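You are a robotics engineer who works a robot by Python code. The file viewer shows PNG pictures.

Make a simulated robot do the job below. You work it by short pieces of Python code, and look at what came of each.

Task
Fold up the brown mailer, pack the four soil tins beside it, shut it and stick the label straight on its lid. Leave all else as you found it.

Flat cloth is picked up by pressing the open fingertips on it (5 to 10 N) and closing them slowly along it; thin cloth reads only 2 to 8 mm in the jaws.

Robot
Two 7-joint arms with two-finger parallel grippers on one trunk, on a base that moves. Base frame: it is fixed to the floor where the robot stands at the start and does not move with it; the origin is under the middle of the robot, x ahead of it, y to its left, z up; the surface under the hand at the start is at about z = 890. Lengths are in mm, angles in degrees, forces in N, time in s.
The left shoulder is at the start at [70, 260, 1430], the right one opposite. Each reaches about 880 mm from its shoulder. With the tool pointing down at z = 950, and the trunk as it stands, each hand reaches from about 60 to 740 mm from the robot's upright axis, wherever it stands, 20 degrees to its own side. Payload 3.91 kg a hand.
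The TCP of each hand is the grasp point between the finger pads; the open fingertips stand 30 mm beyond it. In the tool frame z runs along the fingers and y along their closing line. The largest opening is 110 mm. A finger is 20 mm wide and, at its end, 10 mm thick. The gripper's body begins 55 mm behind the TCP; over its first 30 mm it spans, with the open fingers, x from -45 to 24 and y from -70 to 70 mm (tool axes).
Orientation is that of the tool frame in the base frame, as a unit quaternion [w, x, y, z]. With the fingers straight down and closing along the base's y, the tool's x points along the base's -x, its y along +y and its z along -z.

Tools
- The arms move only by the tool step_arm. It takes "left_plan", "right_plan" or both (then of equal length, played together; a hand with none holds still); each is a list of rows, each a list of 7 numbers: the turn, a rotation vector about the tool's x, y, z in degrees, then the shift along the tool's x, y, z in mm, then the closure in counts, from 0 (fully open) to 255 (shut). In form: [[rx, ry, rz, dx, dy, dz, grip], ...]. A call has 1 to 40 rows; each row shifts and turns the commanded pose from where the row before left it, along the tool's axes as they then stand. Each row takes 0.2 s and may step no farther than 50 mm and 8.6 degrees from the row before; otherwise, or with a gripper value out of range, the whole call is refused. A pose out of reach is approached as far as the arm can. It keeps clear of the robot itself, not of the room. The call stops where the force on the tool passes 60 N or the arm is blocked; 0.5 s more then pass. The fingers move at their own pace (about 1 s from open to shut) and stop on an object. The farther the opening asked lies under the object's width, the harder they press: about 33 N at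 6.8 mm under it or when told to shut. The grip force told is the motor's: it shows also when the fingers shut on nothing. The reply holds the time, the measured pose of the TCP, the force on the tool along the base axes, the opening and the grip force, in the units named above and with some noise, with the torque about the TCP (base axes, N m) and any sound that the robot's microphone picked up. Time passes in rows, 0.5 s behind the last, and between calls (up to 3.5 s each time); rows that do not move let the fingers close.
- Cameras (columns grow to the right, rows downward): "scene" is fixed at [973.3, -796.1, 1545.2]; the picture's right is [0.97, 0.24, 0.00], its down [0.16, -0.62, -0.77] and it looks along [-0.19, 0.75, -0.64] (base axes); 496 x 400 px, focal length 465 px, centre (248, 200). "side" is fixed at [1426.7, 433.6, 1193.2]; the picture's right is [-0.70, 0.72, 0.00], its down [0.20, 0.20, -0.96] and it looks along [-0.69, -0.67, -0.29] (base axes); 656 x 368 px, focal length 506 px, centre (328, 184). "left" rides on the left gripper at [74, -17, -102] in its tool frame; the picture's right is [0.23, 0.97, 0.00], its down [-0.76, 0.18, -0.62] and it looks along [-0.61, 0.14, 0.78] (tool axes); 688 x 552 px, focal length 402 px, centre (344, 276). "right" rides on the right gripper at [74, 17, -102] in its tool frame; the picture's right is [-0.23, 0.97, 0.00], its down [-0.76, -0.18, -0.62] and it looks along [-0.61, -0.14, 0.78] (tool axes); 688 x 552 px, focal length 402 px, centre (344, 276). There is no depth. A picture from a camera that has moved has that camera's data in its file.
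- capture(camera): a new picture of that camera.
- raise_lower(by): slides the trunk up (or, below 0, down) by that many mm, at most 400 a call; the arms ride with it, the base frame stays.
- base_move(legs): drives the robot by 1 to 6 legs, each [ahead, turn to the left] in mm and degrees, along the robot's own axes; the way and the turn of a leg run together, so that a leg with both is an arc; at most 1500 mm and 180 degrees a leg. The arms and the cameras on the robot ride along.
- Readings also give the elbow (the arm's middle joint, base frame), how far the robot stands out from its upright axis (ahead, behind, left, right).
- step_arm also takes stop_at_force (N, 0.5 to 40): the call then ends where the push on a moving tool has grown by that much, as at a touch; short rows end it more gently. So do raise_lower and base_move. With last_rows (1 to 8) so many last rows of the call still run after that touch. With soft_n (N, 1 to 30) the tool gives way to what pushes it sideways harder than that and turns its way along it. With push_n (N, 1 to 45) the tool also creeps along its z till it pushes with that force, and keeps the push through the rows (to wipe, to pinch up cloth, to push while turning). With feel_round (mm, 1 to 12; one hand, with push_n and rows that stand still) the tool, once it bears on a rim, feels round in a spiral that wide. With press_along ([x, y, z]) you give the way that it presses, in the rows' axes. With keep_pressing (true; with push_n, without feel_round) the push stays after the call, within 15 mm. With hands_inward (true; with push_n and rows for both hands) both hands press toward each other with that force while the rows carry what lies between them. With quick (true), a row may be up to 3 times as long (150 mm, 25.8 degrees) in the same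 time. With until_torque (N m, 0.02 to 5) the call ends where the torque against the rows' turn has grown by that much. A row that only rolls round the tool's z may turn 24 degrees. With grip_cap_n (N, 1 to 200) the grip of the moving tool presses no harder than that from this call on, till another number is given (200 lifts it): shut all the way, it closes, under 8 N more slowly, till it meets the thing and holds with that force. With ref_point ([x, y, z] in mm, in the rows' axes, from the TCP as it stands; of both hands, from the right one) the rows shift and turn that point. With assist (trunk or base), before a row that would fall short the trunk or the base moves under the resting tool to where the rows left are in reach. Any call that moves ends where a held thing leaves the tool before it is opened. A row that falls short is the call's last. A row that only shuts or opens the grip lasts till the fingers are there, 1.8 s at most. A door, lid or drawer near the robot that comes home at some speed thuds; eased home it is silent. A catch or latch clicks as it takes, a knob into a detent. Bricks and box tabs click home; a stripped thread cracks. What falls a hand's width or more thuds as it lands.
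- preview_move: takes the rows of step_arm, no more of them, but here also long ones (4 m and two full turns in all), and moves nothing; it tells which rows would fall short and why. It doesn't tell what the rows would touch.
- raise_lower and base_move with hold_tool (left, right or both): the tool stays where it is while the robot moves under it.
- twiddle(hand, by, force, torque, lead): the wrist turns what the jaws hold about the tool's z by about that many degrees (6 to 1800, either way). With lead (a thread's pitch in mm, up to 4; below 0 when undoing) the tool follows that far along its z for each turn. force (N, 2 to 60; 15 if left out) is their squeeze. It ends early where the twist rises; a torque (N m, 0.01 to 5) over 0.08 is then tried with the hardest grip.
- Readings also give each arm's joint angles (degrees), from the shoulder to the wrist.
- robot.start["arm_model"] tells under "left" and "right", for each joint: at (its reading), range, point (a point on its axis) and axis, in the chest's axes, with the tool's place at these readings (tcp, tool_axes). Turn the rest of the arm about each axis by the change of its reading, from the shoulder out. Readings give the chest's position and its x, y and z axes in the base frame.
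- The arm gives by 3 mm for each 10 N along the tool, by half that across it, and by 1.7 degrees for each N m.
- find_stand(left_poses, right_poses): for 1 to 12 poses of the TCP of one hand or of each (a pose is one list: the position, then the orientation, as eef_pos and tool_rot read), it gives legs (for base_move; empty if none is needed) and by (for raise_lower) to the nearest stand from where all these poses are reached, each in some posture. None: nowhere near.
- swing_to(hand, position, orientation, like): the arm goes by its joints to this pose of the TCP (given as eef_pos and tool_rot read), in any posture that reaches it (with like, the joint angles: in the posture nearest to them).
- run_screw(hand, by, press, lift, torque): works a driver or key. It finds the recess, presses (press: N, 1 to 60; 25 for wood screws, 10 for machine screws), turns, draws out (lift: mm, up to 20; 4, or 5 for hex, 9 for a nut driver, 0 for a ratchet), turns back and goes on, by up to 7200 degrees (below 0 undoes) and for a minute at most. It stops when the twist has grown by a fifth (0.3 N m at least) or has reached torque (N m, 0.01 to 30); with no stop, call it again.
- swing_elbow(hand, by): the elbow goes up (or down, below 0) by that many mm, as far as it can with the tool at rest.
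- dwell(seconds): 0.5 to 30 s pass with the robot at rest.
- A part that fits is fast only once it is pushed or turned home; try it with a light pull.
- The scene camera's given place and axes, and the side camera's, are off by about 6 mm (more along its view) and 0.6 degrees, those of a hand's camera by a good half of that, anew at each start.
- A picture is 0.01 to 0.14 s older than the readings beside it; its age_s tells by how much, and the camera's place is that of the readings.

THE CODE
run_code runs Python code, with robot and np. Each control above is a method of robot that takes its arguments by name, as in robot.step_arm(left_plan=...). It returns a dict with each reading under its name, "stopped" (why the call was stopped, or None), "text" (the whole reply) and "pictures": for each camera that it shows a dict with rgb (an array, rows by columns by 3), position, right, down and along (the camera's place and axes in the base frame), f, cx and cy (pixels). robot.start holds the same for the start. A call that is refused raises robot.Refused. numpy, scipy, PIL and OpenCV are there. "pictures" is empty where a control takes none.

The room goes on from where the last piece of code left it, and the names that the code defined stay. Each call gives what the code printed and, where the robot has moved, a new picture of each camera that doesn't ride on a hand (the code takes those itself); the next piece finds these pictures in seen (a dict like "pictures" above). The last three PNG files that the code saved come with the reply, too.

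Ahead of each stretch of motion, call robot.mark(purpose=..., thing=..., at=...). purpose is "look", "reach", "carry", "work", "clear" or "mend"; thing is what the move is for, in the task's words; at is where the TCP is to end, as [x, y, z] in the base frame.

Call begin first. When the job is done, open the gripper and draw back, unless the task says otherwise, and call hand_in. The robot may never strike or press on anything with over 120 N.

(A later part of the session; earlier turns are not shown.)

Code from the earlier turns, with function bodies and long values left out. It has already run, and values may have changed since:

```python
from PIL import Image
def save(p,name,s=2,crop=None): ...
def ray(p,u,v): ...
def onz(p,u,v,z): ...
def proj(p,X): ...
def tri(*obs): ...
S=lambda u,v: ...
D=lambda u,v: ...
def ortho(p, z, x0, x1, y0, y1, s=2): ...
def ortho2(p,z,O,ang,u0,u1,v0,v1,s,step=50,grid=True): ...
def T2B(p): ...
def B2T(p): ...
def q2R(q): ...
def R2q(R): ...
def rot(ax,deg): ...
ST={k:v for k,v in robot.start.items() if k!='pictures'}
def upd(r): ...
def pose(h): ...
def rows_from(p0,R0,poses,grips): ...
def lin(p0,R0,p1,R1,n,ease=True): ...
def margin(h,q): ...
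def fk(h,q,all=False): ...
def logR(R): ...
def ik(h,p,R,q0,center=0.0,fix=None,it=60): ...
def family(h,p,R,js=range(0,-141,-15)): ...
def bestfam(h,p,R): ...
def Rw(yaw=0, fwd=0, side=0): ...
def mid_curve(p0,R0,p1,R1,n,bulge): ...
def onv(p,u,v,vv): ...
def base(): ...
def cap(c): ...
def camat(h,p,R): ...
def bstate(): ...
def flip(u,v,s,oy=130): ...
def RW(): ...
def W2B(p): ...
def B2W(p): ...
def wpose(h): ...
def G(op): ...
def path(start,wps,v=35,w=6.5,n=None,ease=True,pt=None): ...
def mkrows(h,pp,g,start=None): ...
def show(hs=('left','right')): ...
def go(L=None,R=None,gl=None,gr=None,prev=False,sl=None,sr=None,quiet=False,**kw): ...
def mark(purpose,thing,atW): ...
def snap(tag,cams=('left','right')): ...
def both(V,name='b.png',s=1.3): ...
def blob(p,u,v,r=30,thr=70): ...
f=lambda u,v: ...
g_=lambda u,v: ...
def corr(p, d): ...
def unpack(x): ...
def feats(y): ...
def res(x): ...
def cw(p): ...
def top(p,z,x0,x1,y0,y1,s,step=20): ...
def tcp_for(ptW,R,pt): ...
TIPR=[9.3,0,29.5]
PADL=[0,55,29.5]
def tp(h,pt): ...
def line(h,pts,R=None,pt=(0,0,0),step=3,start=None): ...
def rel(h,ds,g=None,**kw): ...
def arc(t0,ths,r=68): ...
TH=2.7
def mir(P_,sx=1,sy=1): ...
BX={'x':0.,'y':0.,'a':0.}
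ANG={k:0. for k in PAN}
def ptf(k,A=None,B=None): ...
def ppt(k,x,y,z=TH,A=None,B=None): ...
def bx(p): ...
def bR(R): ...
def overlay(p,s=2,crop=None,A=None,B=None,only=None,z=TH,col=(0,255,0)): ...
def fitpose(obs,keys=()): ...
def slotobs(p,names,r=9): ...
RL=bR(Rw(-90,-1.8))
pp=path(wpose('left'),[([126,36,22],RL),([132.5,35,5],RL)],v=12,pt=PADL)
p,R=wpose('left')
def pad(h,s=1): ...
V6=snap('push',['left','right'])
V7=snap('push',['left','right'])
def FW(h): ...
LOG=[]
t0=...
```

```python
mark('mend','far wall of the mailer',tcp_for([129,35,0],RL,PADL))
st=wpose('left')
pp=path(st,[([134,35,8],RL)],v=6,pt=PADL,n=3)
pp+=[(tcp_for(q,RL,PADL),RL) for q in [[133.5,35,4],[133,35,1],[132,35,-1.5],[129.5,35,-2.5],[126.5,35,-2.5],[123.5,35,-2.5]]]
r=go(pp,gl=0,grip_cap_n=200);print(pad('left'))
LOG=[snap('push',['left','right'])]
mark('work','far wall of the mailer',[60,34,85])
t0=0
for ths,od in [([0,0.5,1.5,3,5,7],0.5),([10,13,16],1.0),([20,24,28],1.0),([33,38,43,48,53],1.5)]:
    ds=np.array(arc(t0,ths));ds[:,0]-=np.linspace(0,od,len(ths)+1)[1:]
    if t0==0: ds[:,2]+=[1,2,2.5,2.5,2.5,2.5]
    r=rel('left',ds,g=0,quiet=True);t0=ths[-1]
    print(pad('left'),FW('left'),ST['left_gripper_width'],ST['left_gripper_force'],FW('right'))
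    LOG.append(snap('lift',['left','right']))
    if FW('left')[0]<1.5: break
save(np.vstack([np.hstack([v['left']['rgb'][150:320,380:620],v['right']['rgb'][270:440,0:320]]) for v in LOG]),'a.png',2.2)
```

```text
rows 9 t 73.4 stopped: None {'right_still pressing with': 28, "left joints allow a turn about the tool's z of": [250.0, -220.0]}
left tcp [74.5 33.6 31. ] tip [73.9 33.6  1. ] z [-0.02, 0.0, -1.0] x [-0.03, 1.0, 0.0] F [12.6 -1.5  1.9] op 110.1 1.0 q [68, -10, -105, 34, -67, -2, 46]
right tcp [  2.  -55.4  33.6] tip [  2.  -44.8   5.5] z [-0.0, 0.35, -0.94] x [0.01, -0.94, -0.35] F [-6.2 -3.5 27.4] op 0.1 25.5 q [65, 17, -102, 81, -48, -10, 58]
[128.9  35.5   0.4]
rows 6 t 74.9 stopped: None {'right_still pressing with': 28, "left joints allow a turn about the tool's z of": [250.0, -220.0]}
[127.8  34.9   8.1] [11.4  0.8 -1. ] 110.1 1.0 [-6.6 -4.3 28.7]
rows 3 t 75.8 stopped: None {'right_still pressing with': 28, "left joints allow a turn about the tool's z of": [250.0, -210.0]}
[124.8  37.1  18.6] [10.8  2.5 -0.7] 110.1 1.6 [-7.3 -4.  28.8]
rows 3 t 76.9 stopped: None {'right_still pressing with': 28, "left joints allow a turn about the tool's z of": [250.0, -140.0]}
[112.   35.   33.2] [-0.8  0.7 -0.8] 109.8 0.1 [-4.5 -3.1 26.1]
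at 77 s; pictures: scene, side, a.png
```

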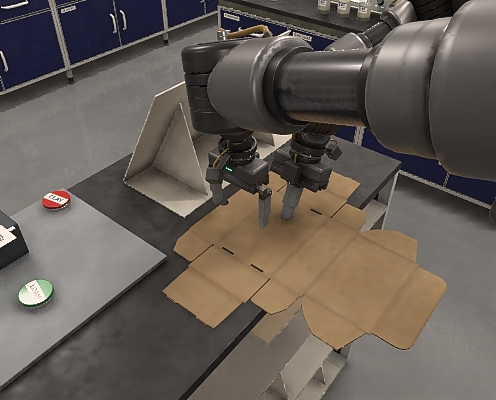

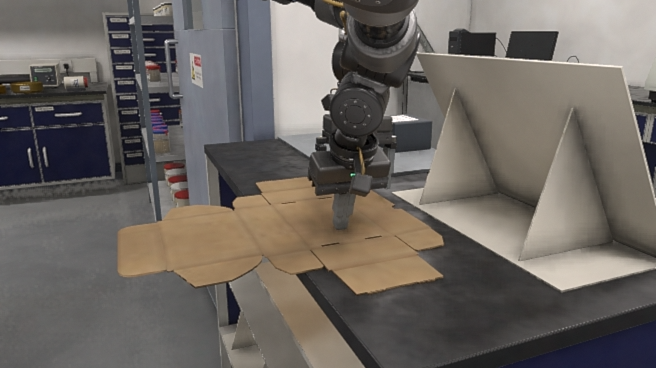

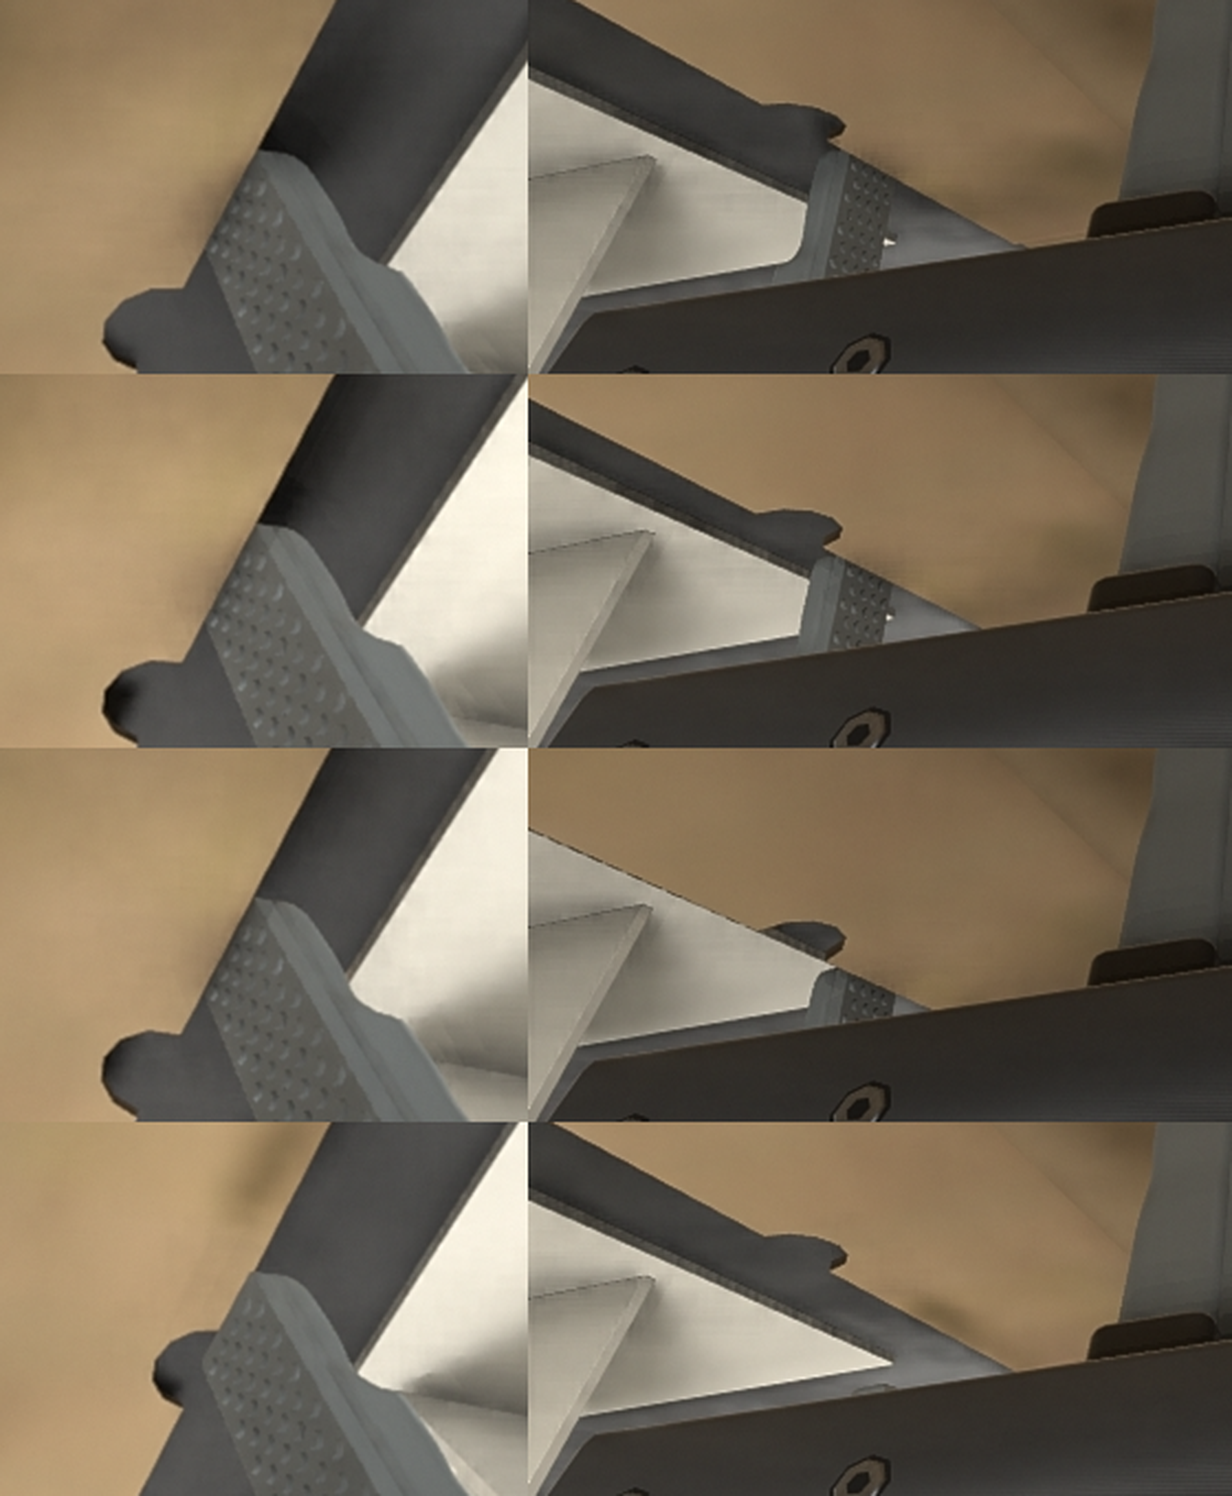

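```python
v=LOG[-1];Sc=snap('s',['scene','side'])
save(v['left'],'a.png',2,crop=(200,0,688,400));save(v['right'],'b.png',3,crop=(0,100,400,400))
print(v['left']['tcp'][0])
```

```text
[ 787.  -121.6  956. ]
at 77 s; pictures: a.png, b.png
```

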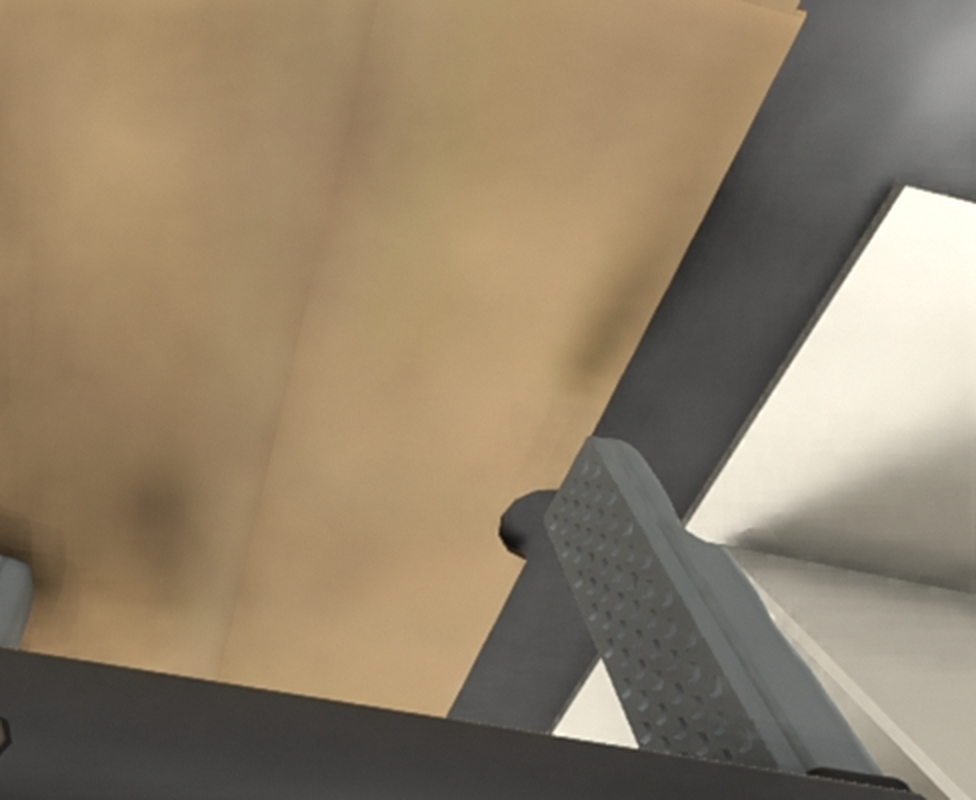

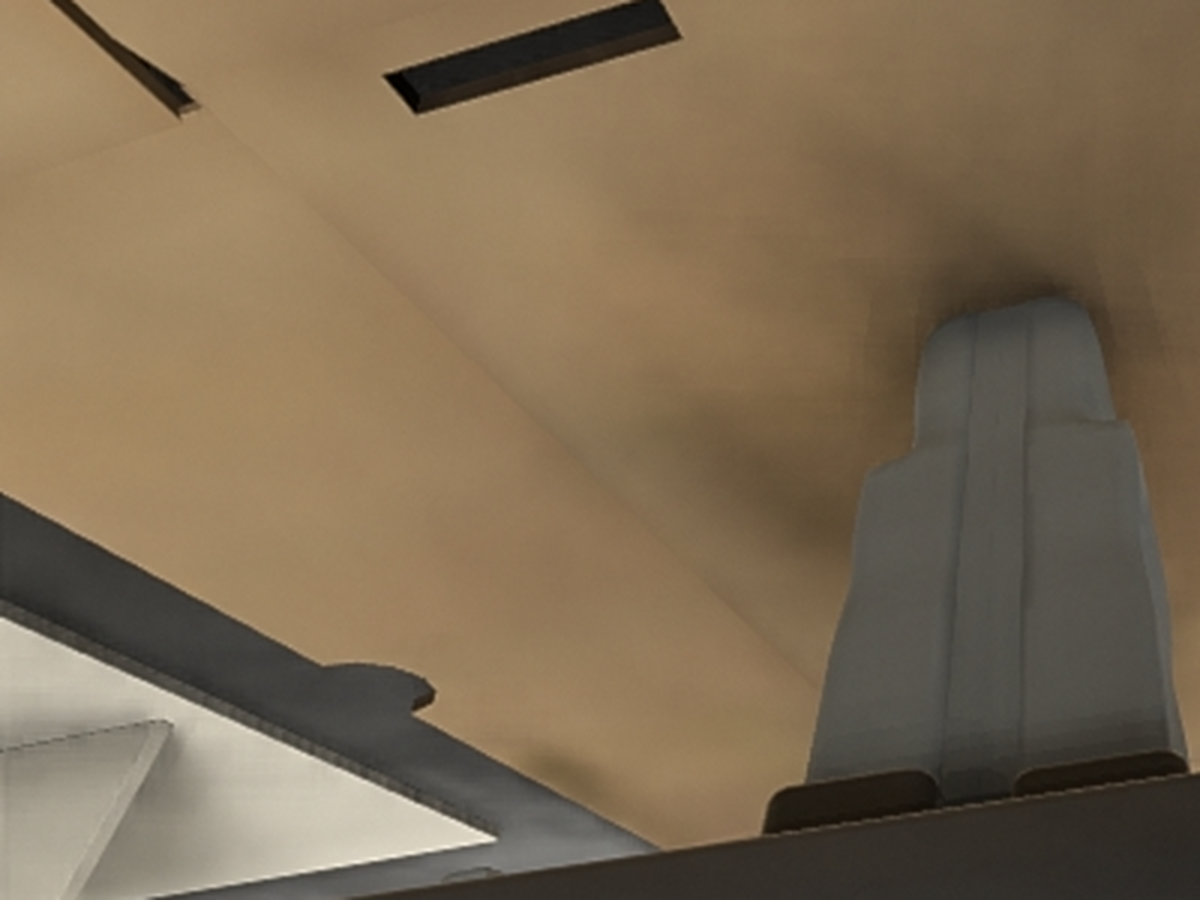

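```python
for vv in (LOG[0],LOG[-1]): print(slotobs(vv['right'],['FR','BR'],70)[0][3])
mark('mend','far wall of the mailer',tcp_for([129,35,0],RL,PADL))
st=wpose('left')
pp=path(st,[([128,35,20],RL),([133.5,35,6],RL)],v=12,pt=PADL,n=4)
pp+=[(tcp_for(q,RL,PADL),RL) for q in [[133,35,1.5],[132,35,-1.5],[128.5,35,-2],[124.5,35,-2]]]
r=go(pp,gl=0);print(pad('left'))
LOG=[snap('push',['left','right'])]
mark('work','far wall of the mailer',[45,34,85])
t0=0
for ths,od in [([0.5,3,7,12,17,22,27],2.0),([32,37,42,47],0.5)]:
    ds=np.array(arc(t0,ths));ds[:,0]-=np.linspace(0,od,len(ths)+1)[1:]
    if t0==0: ds[:,2]+=1.5
    r=rel('left',ds,g=0,quiet=True);t0=ths[-1]
    print(pad('left'),FW('left'),ST['left_gripper_width'],ST['left_gripper_force'],FW('right'))
    LOG.append(snap('lift',['left','right']))
    if FW('left')[0]<1.5: break
save(np.vstack([np.hstack([v['left']['rgb'][150:320,380:620],v['right']['rgb'][270:440,0:320]]) for v in LOG]),'a.png',2.2)
```

```text
[178.7 117.8]
[178.4 118.4]
rows 8 t 78.8 stopped: None {'right_still pressing with': 28, "left joints allow a turn about the tool's z of": [250.0, -220.0]}
left tcp [74.5 31.7 30.3] tip [73.8 31.6  0.3] z [-0.02, -0.0, -1.0] x [-0.03, 1.0, -0.0] F [ 5.7 -0.6  4.6] op 109.7 0.4 q [68, -10, -105, 31, -67, -2, 44]
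right tcp [  1.8 -56.5  33.3] tip [  1.9 -45.9   5.2] z [0.0, 0.35, -0.94] x [0.01, -0.94, -0.35] F [-4.7 -3.6 28.4] op 0.1 25.8 q [65, 17, -102, 80, -48, -10, 58]
[128.6  33.3  -0.4]
rows 7 t 80.7 stopped: None {'right_still pressing with': 28, "left joints allow a turn about the tool's z of": [250.0, -200.0]}
[119.8  33.7  29.7] [ 6.8 -2.  -1.2] 109.8 2.0 [-6.1 -2.3 28.6]
rows 4 t 81.9 stopped: None {'right_still pressing with': 28, "left joints allow a turn about the tool's z of": [260.0, -120.0]}
[104.3  33.6  48. ] [ 7.1 -3.7  1.5] 109.8 1.2 [-5.6 -1.8 27.8]
at 82 s; pictures: scene, side, a.png
```

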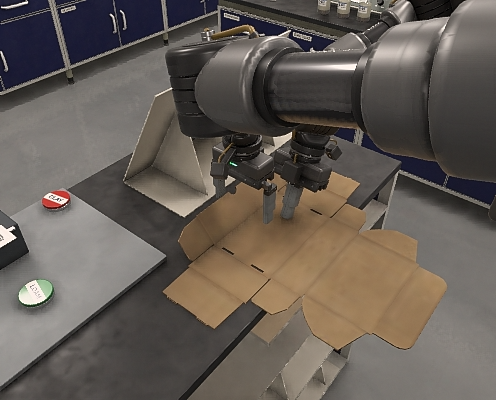

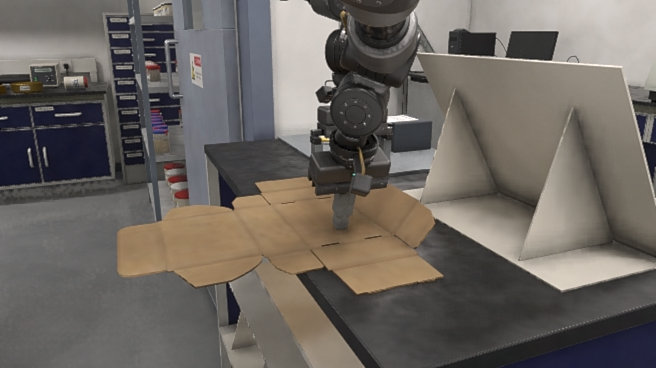

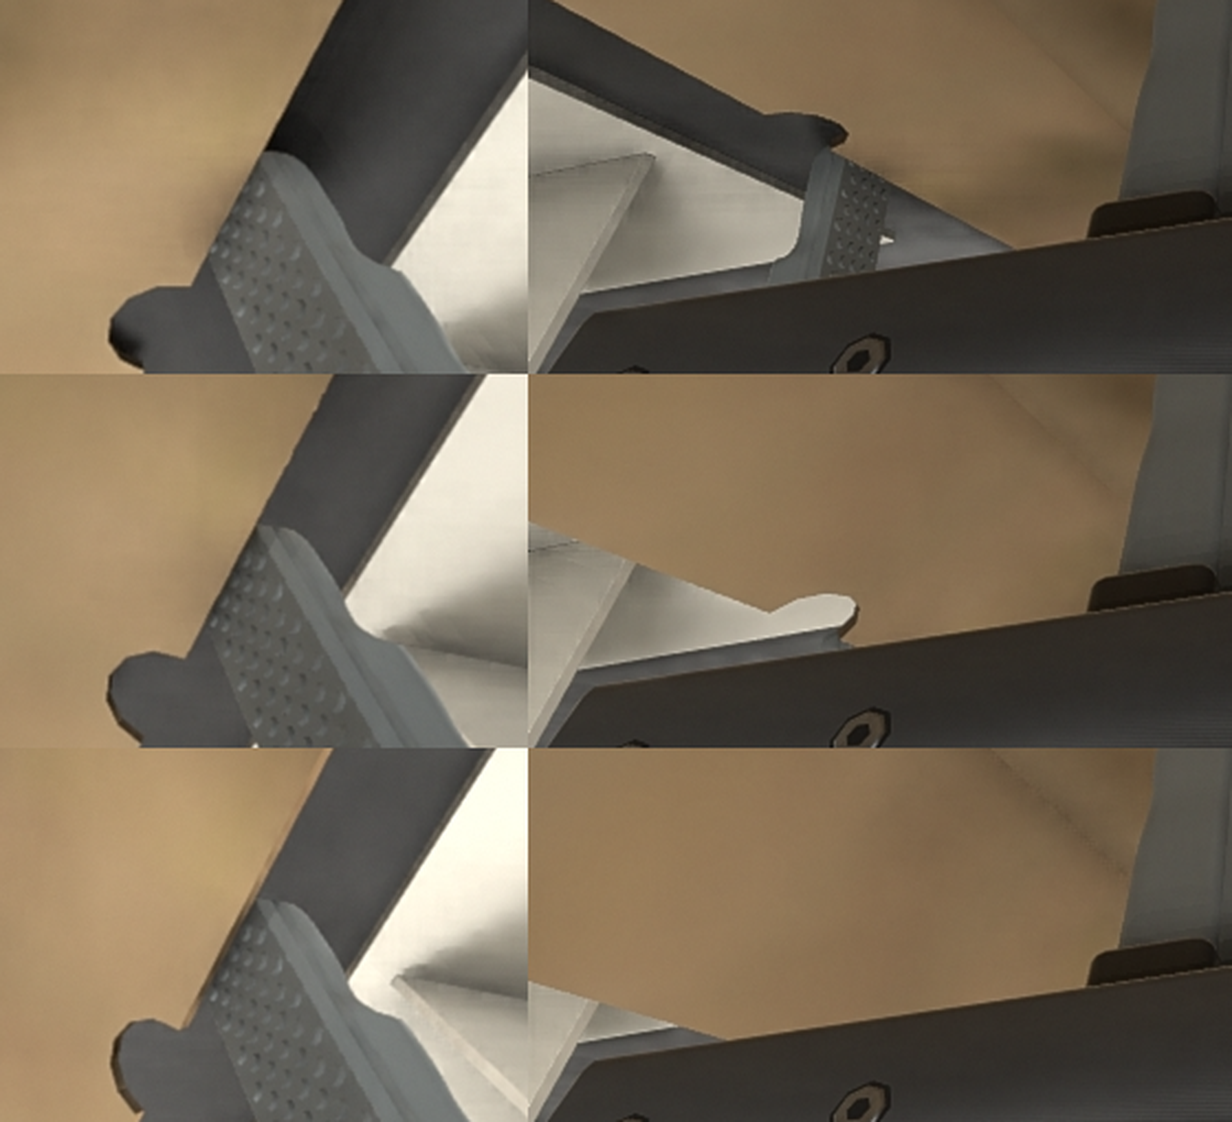

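```python
c=pad('left')
pts=np.array([[98,34,52.5],[91,34,55],[83,34,55],[74,34,54],[65,34,53],[56,34,52],[48,34,51],[43,34,50]])
r=rel('left',pts-c,g=0);print(pad('left'))
V8=snap('over',['left','right','scene','side']);both(V8)
```

```text
rows 8 t 84.0 stopped: None {'right_still pressing with': 28, "left joints allow a turn about the tool's z of": [270.0, -100.0]}
left tcp [-11.5  32.6  82.8] tip [-12.2  32.5  52.8] z [-0.02, -0.0, -1.0] x [-0.03, 1.0, -0.0] F [ 1.9 -0.7  1.5] op 109.8 1.2 q [73, 3, -104, 78, -72, -12, 74]
right tcp [  1.7 -56.2  33.3] tip [  1.8 -45.6   5.2] z [0.0, 0.35, -0.94] x [0.01, -0.94, -0.35] F [-4.6 -3.5 27.2] op 0.1 26.1 q [65, 17, -102, 80, -48, -10, 58]
[42.7 34.1 52.2]
at 84 s; pictures: scene, side, b.png
```

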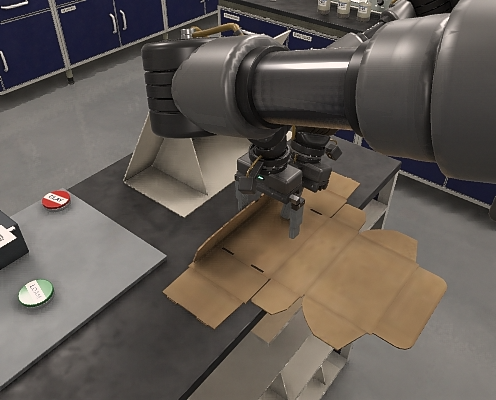

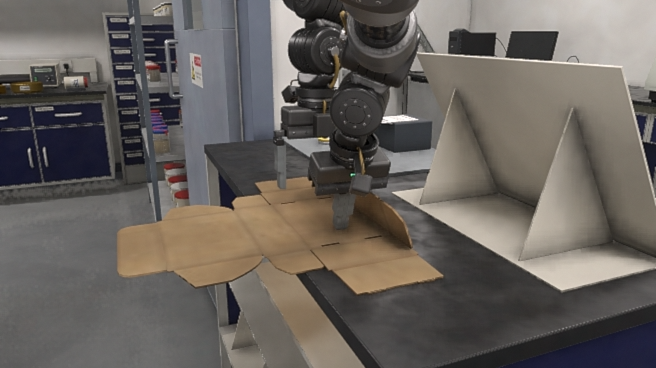

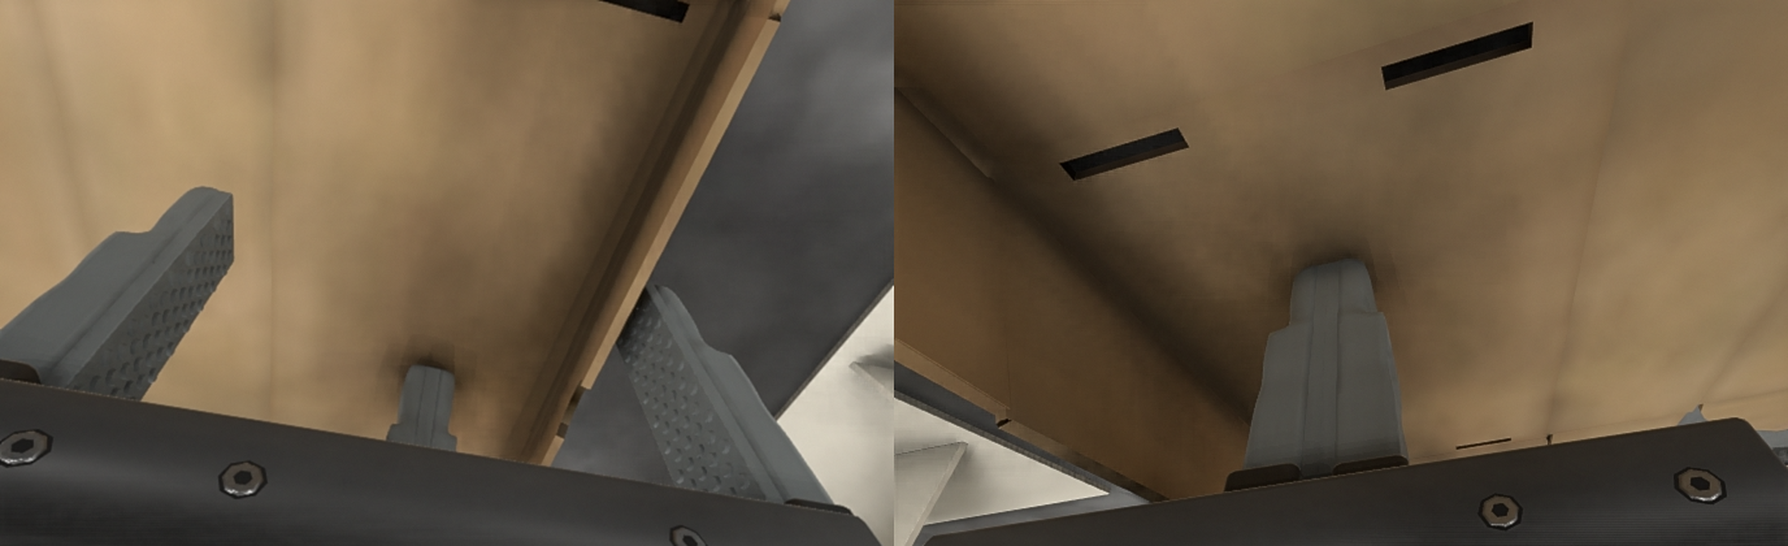

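```python
ANG['F']=112
fitpose(slotobs(V8['right'],['FR','BR'],70)+slotobs(V8['scene'],['FL','BL'])+slotobs(V8['side'],['FR','BR'],14)+[(V8['left'],'F',(133.5,105,0),f(782,20)),(V8['left'],'F',(133.5,10.5,0),f(590,390)),(V8['right'],'F',(133.5,-105,0),g_(1001,427))],keys=('F',))
RL=bR(Rw(-90,-1.8))
tgt=bx([76,152,46])
mark('reach','left ear of the far wall',tcp_for(tgt,RL,PADL))
pp=path(wpose('left'),[(bx([66,55,51]),RL),(bx([76,110,48]),RL),(tgt,RL)],v=22,pt=PADL)
r=go(pp,gl=0);print(pad('left'))
V9=snap('rest',['left','right','scene','side']);both(V9)
Image.fromarray(overlay(V9['scene'],5,(150,170,350,330),A=dict(ANG,F=90))).save('a.png')
```

```text
pose [ -4.1  -0.4   2.3 113.8] res [-1.6  2.9  0.9  2.2  0.4 -1.8 -0.7 -2.2 -2.8  8.2  0.8 -1.1 -1.1  0.1 -2.   1.9 -0.1  3.6]
rows 7 t 86.4 stopped: None {'right_still pressing with': 28, "left joints allow a turn about the tool's z of": [250.0, -110.0]}
left tcp [ 11.2 153.2  76.4] tip [ 10.1 153.3  46.4] z [-0.04, 0.0, -1.0] x [-0.04, 1.0, 0.0] F [0.9 0.8 1.2] op 110.0 0.5 q [74, 18, -104, 81, -70, -11, 64]
right tcp [  1.7 -56.1  33.3] tip [  1.7 -45.6   5.2] z [0.0, 0.35, -0.94] x [0.01, -0.94, -0.35] F [-4.3 -2.8 26.6] op 0.1 25.5 q [65, 17, -102, 80, -48, -10, 58]
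[ 65.1 155.6  44.9]
at 86 s; pictures: scene, side, b.png, a.png
```

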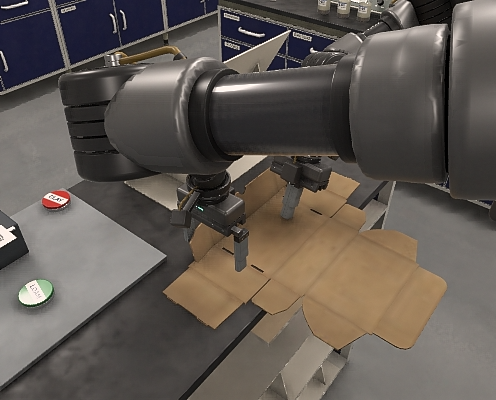

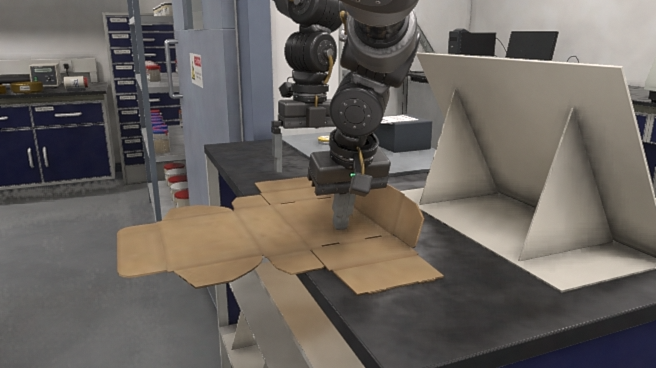

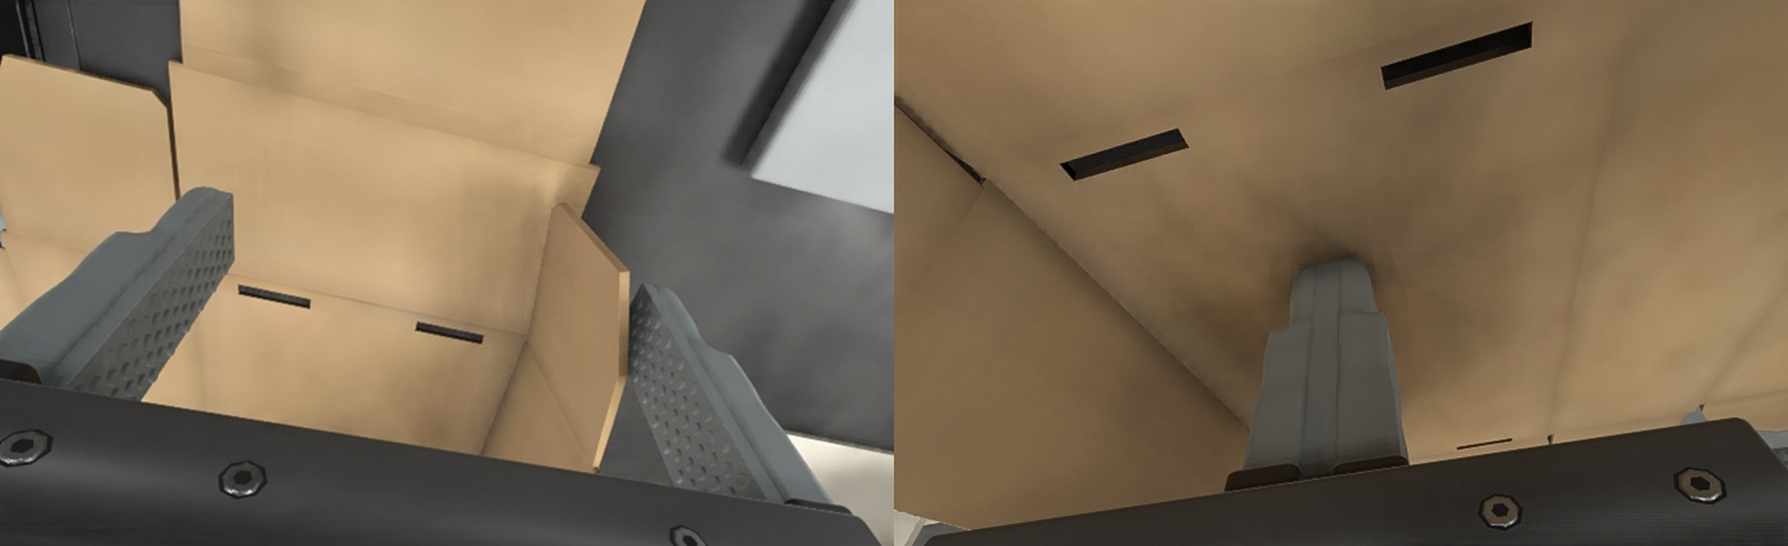

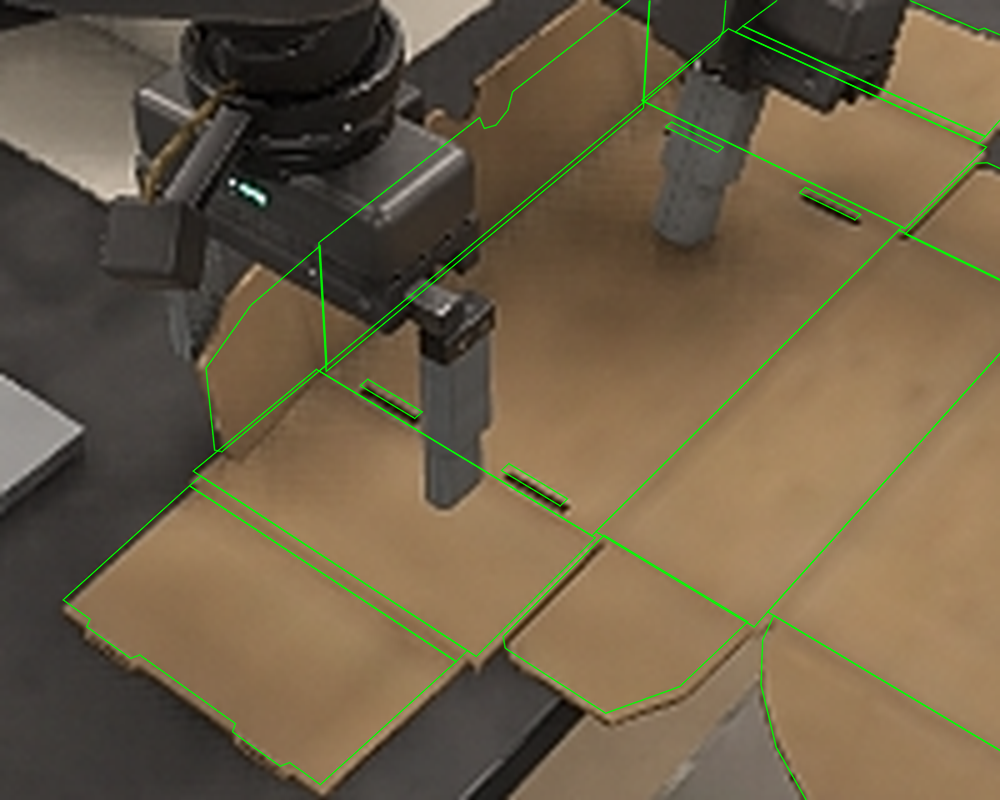

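```python
ANG['F']=75;ANG['eFL']=10
l=V9['left']
fitpose(slotobs(l,['FL','BL'],40)+slotobs(V9['scene'],['FL','BL'])+slotobs(V9['side'],['BR'],14)+[(l,'F',(133.5,105,0),f(600,469)),(l,'eFL',(129,142,0),f(626,378)),(l,'eFL',(116,166.5,0),f(630,272)),(l,'eFL',(73,166.5,0),f(566,203)),(l,'oL',(67.5,175.5),f(600,167)),(l,'oL',(-67.5,175.5),f(170,60))],keys=('F','eFL'))
Image.fromarray(overlay(l,2,(0,0,688,420))).save('a.png')
Image.fromarray(overlay(V9['side'],5,(280,150,460,300))).save('b.png')
r=upd(robot.dwell(seconds=0.5));print(np.array(r['left_mean force'])@RW())
```

```text
pose [-5.7  2.5  2.5 75.4 10.2] res [-0.3  0.3 -0.3  0.  -0.4 -0.2 -1.1 -0.6 -0.5 -1.7  0.4  1.9  0.2 -1.  -0.3 -0.5  0.1 -0.6  0.3  1.  -1.   0.3]
[ 0.6  1.  -0.2]
at 87 s; pictures: scene, side, a.png, b.png
```

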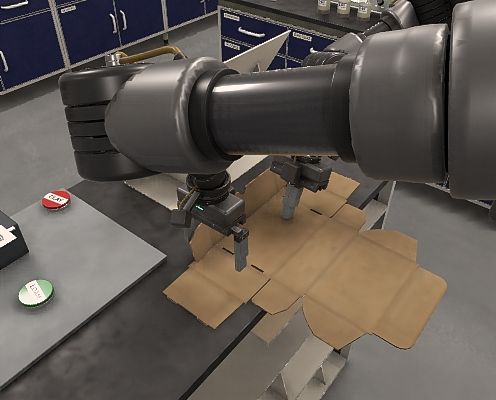

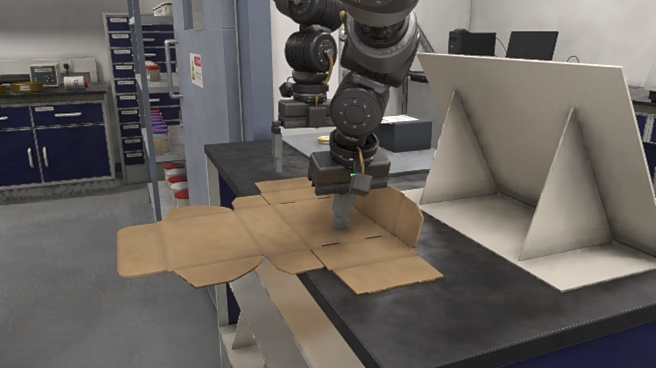

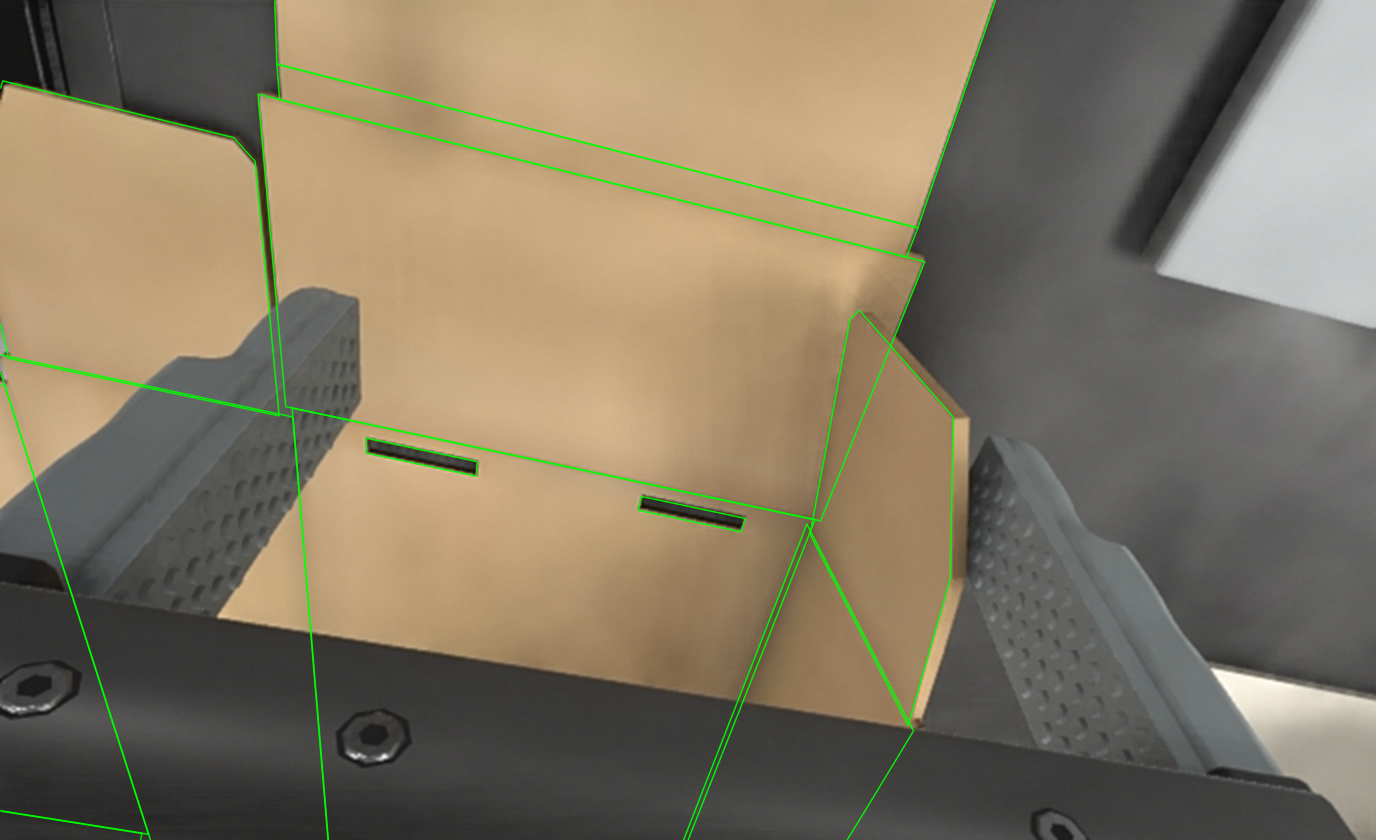

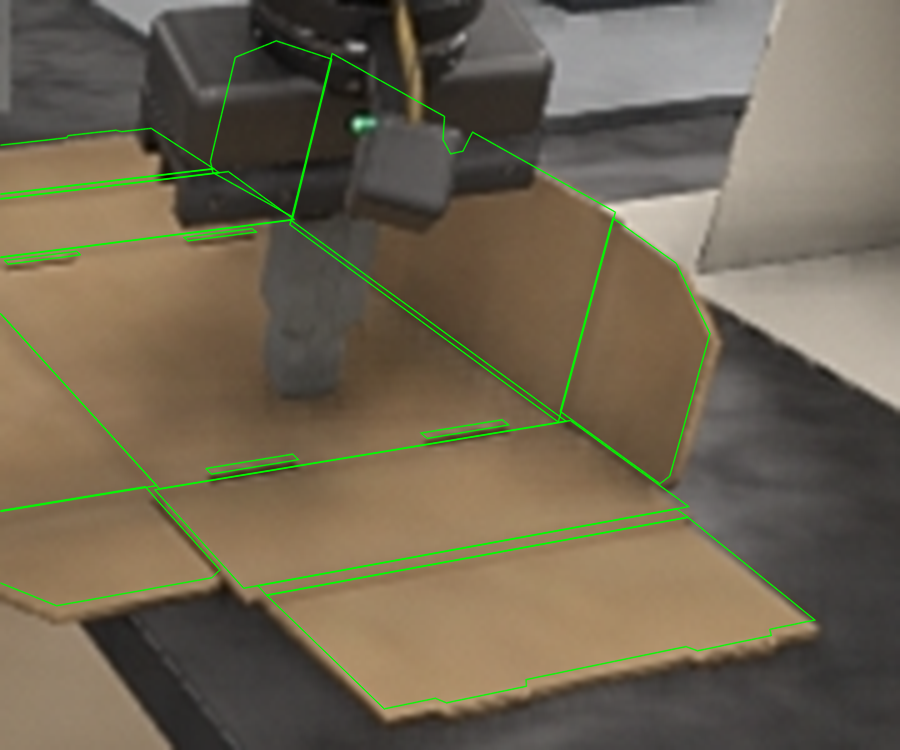

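```python
RH=bR(Rw(90,0,20))
tgt=bx([112,42,40])
mark('work','far wall of the mailer',tcp_for(tgt,RL,PADL))
Lp=path(wpose('left'),[(bx([100,138,45]),RL),(bx([112,90,42]),RL),(tgt,RL)],v=22,pt=PADL)
c=tp('right',TIPR)
Rp=path(wpose('right'),[(c+[-6,0,14],RH),(bx([-30,-57,14]),RH),(bx([-36,-57,7]),RH)],pt=TIPR,n=len(Lp))
r=go(Lp,Rp,0,255);print(pad('left'),tp('right',TIPR))
V10=snap('rest',['left','right','scene','side']);both(V10)
Image.fromarray(overlay(V10['side'],5,(280,150,460,300),A=dict(ANG,F=60,eFL=0))).save('a.png')
```

```text
rows 7 t 89.4 stopped: None {"left joints allow a turn about the tool's z of": [260.0, -120.0], "right joints allow a turn about the tool's z of": [130.0, -250.0]}
left tcp [48.  46.1 70.6] tip [47.  46.  40.6] z [-0.03, -0.0, -1.0] x [-0.04, 1.0, -0.0] F [0.1 0.6 0.5] op 109.9 0.1 q [73, 0, -105, 59, -70, -5, 61]
right tcp [-34.8 -57.   32.3] tip [-35.  -46.9   4. ] z [-0.01, 0.34, -0.94] x [0.04, -0.94, -0.34] F [ 6.8 -1.5 18. ] op 0.1 25.4 q [64, 19, -102, 88, -49, -16, 60]
[101.9  48.2  39.3] [-34.6 -55.9   1.4]
at 89 s; pictures: scene, side, b.png, a.png
```

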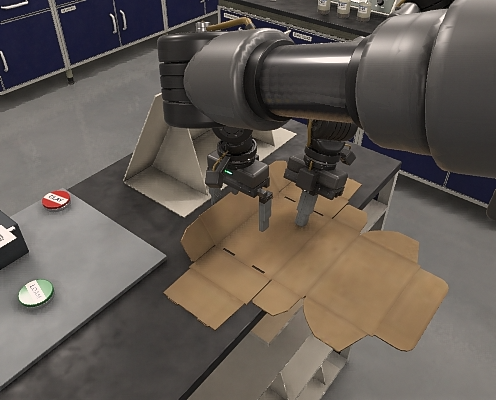

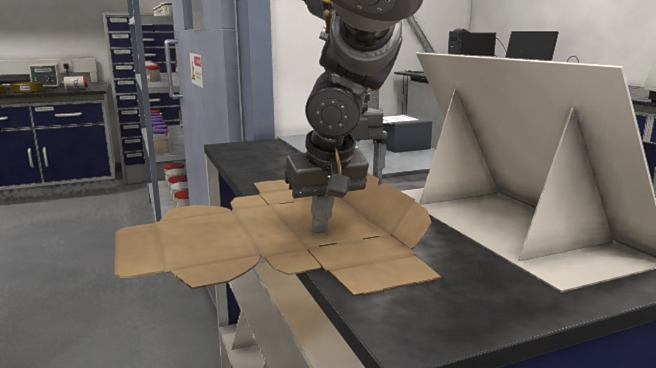

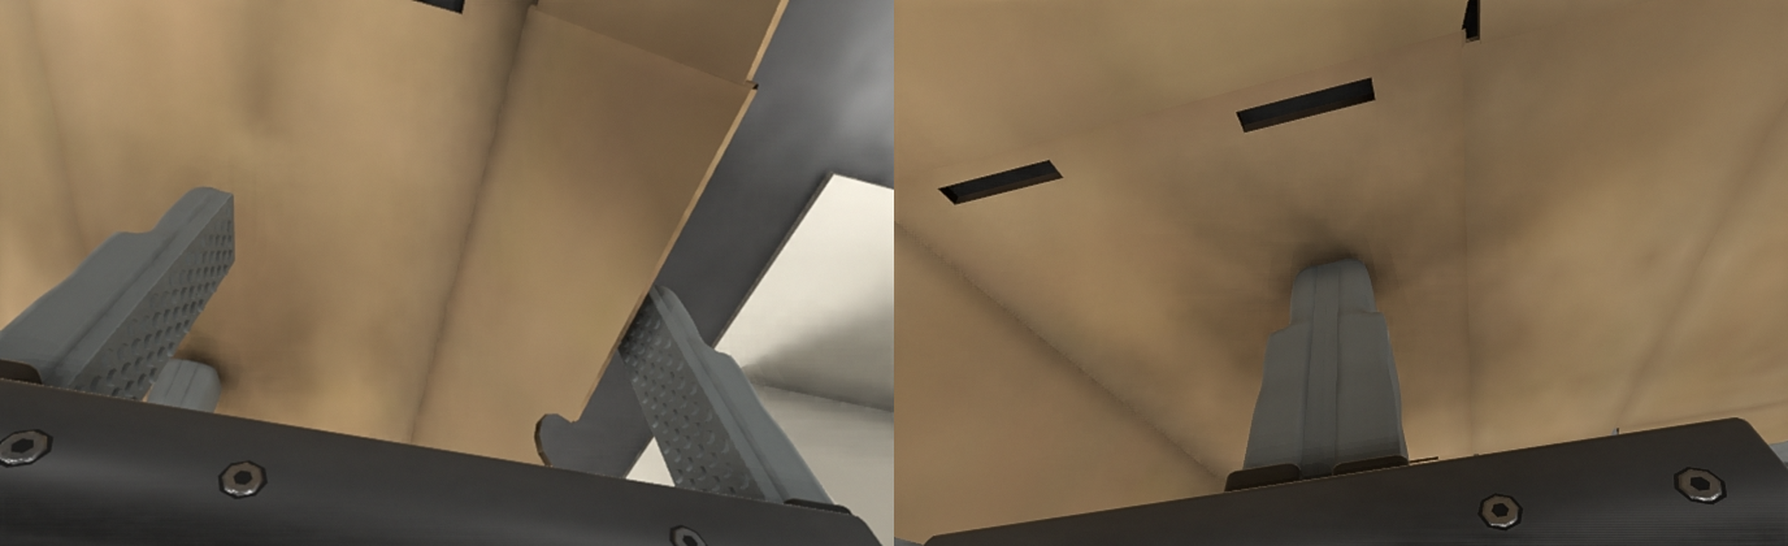

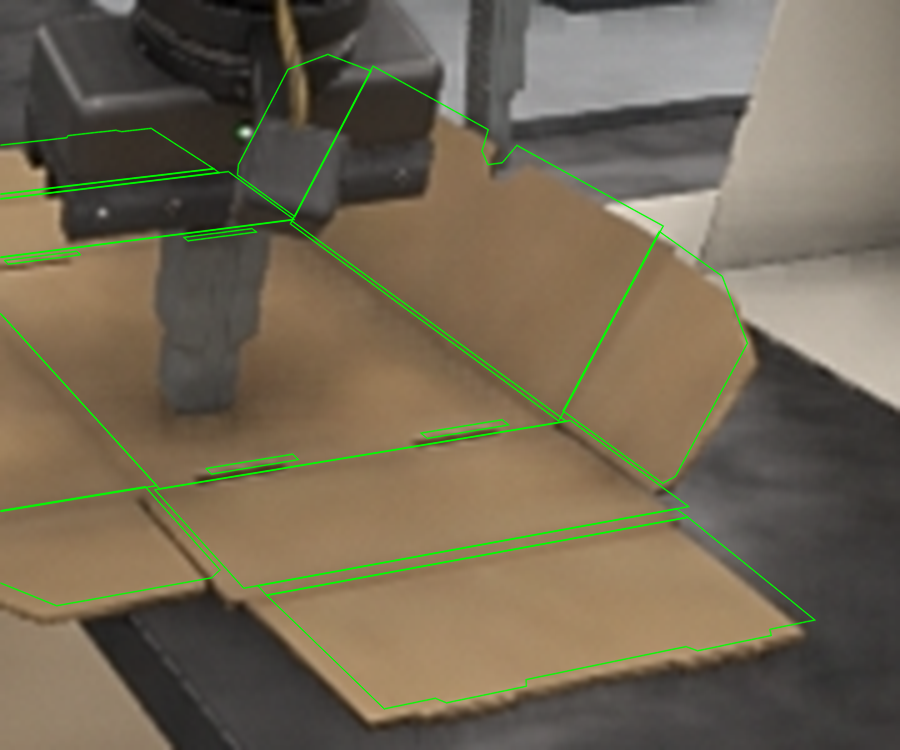

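```python
ANG['F']=55;ANG['eFL']=0;BX['x']-=2
l=V10['left']
fitpose(slotobs(V10['right'],['FR','BR'],70)+slotobs(V10['scene'],['FL','BL'])+slotobs(V10['side'],['BR','FR'],14)+[(l,'F',(133.5,105,0),f(758,87)),(l,'F',(133.5,10.5,TH),f(572,422)),(l,'F',(66,105),f(533,7))],keys=('F',))
Image.fromarray(overlay(l,2,(0,0,688,420))).save('a.png')
Image.fromarray(overlay(V10['side'],5,(280,150,460,300))).save('b.png')
Image.fromarray(overlay(V10['scene'],4,(140,140,460,370))).save('c.png')
```

```text
pose [-9.9  0.8  1.9 51.2] res [-1.5  2.4  0.7  2.   0.8 -0.9 -0.1 -1.  -0.4 -1.2 -1.  -1.   1.1  0.9  0.   2.2 -3.1 -0.1]
at 89 s; pictures: a.png, b.png, c.png
```

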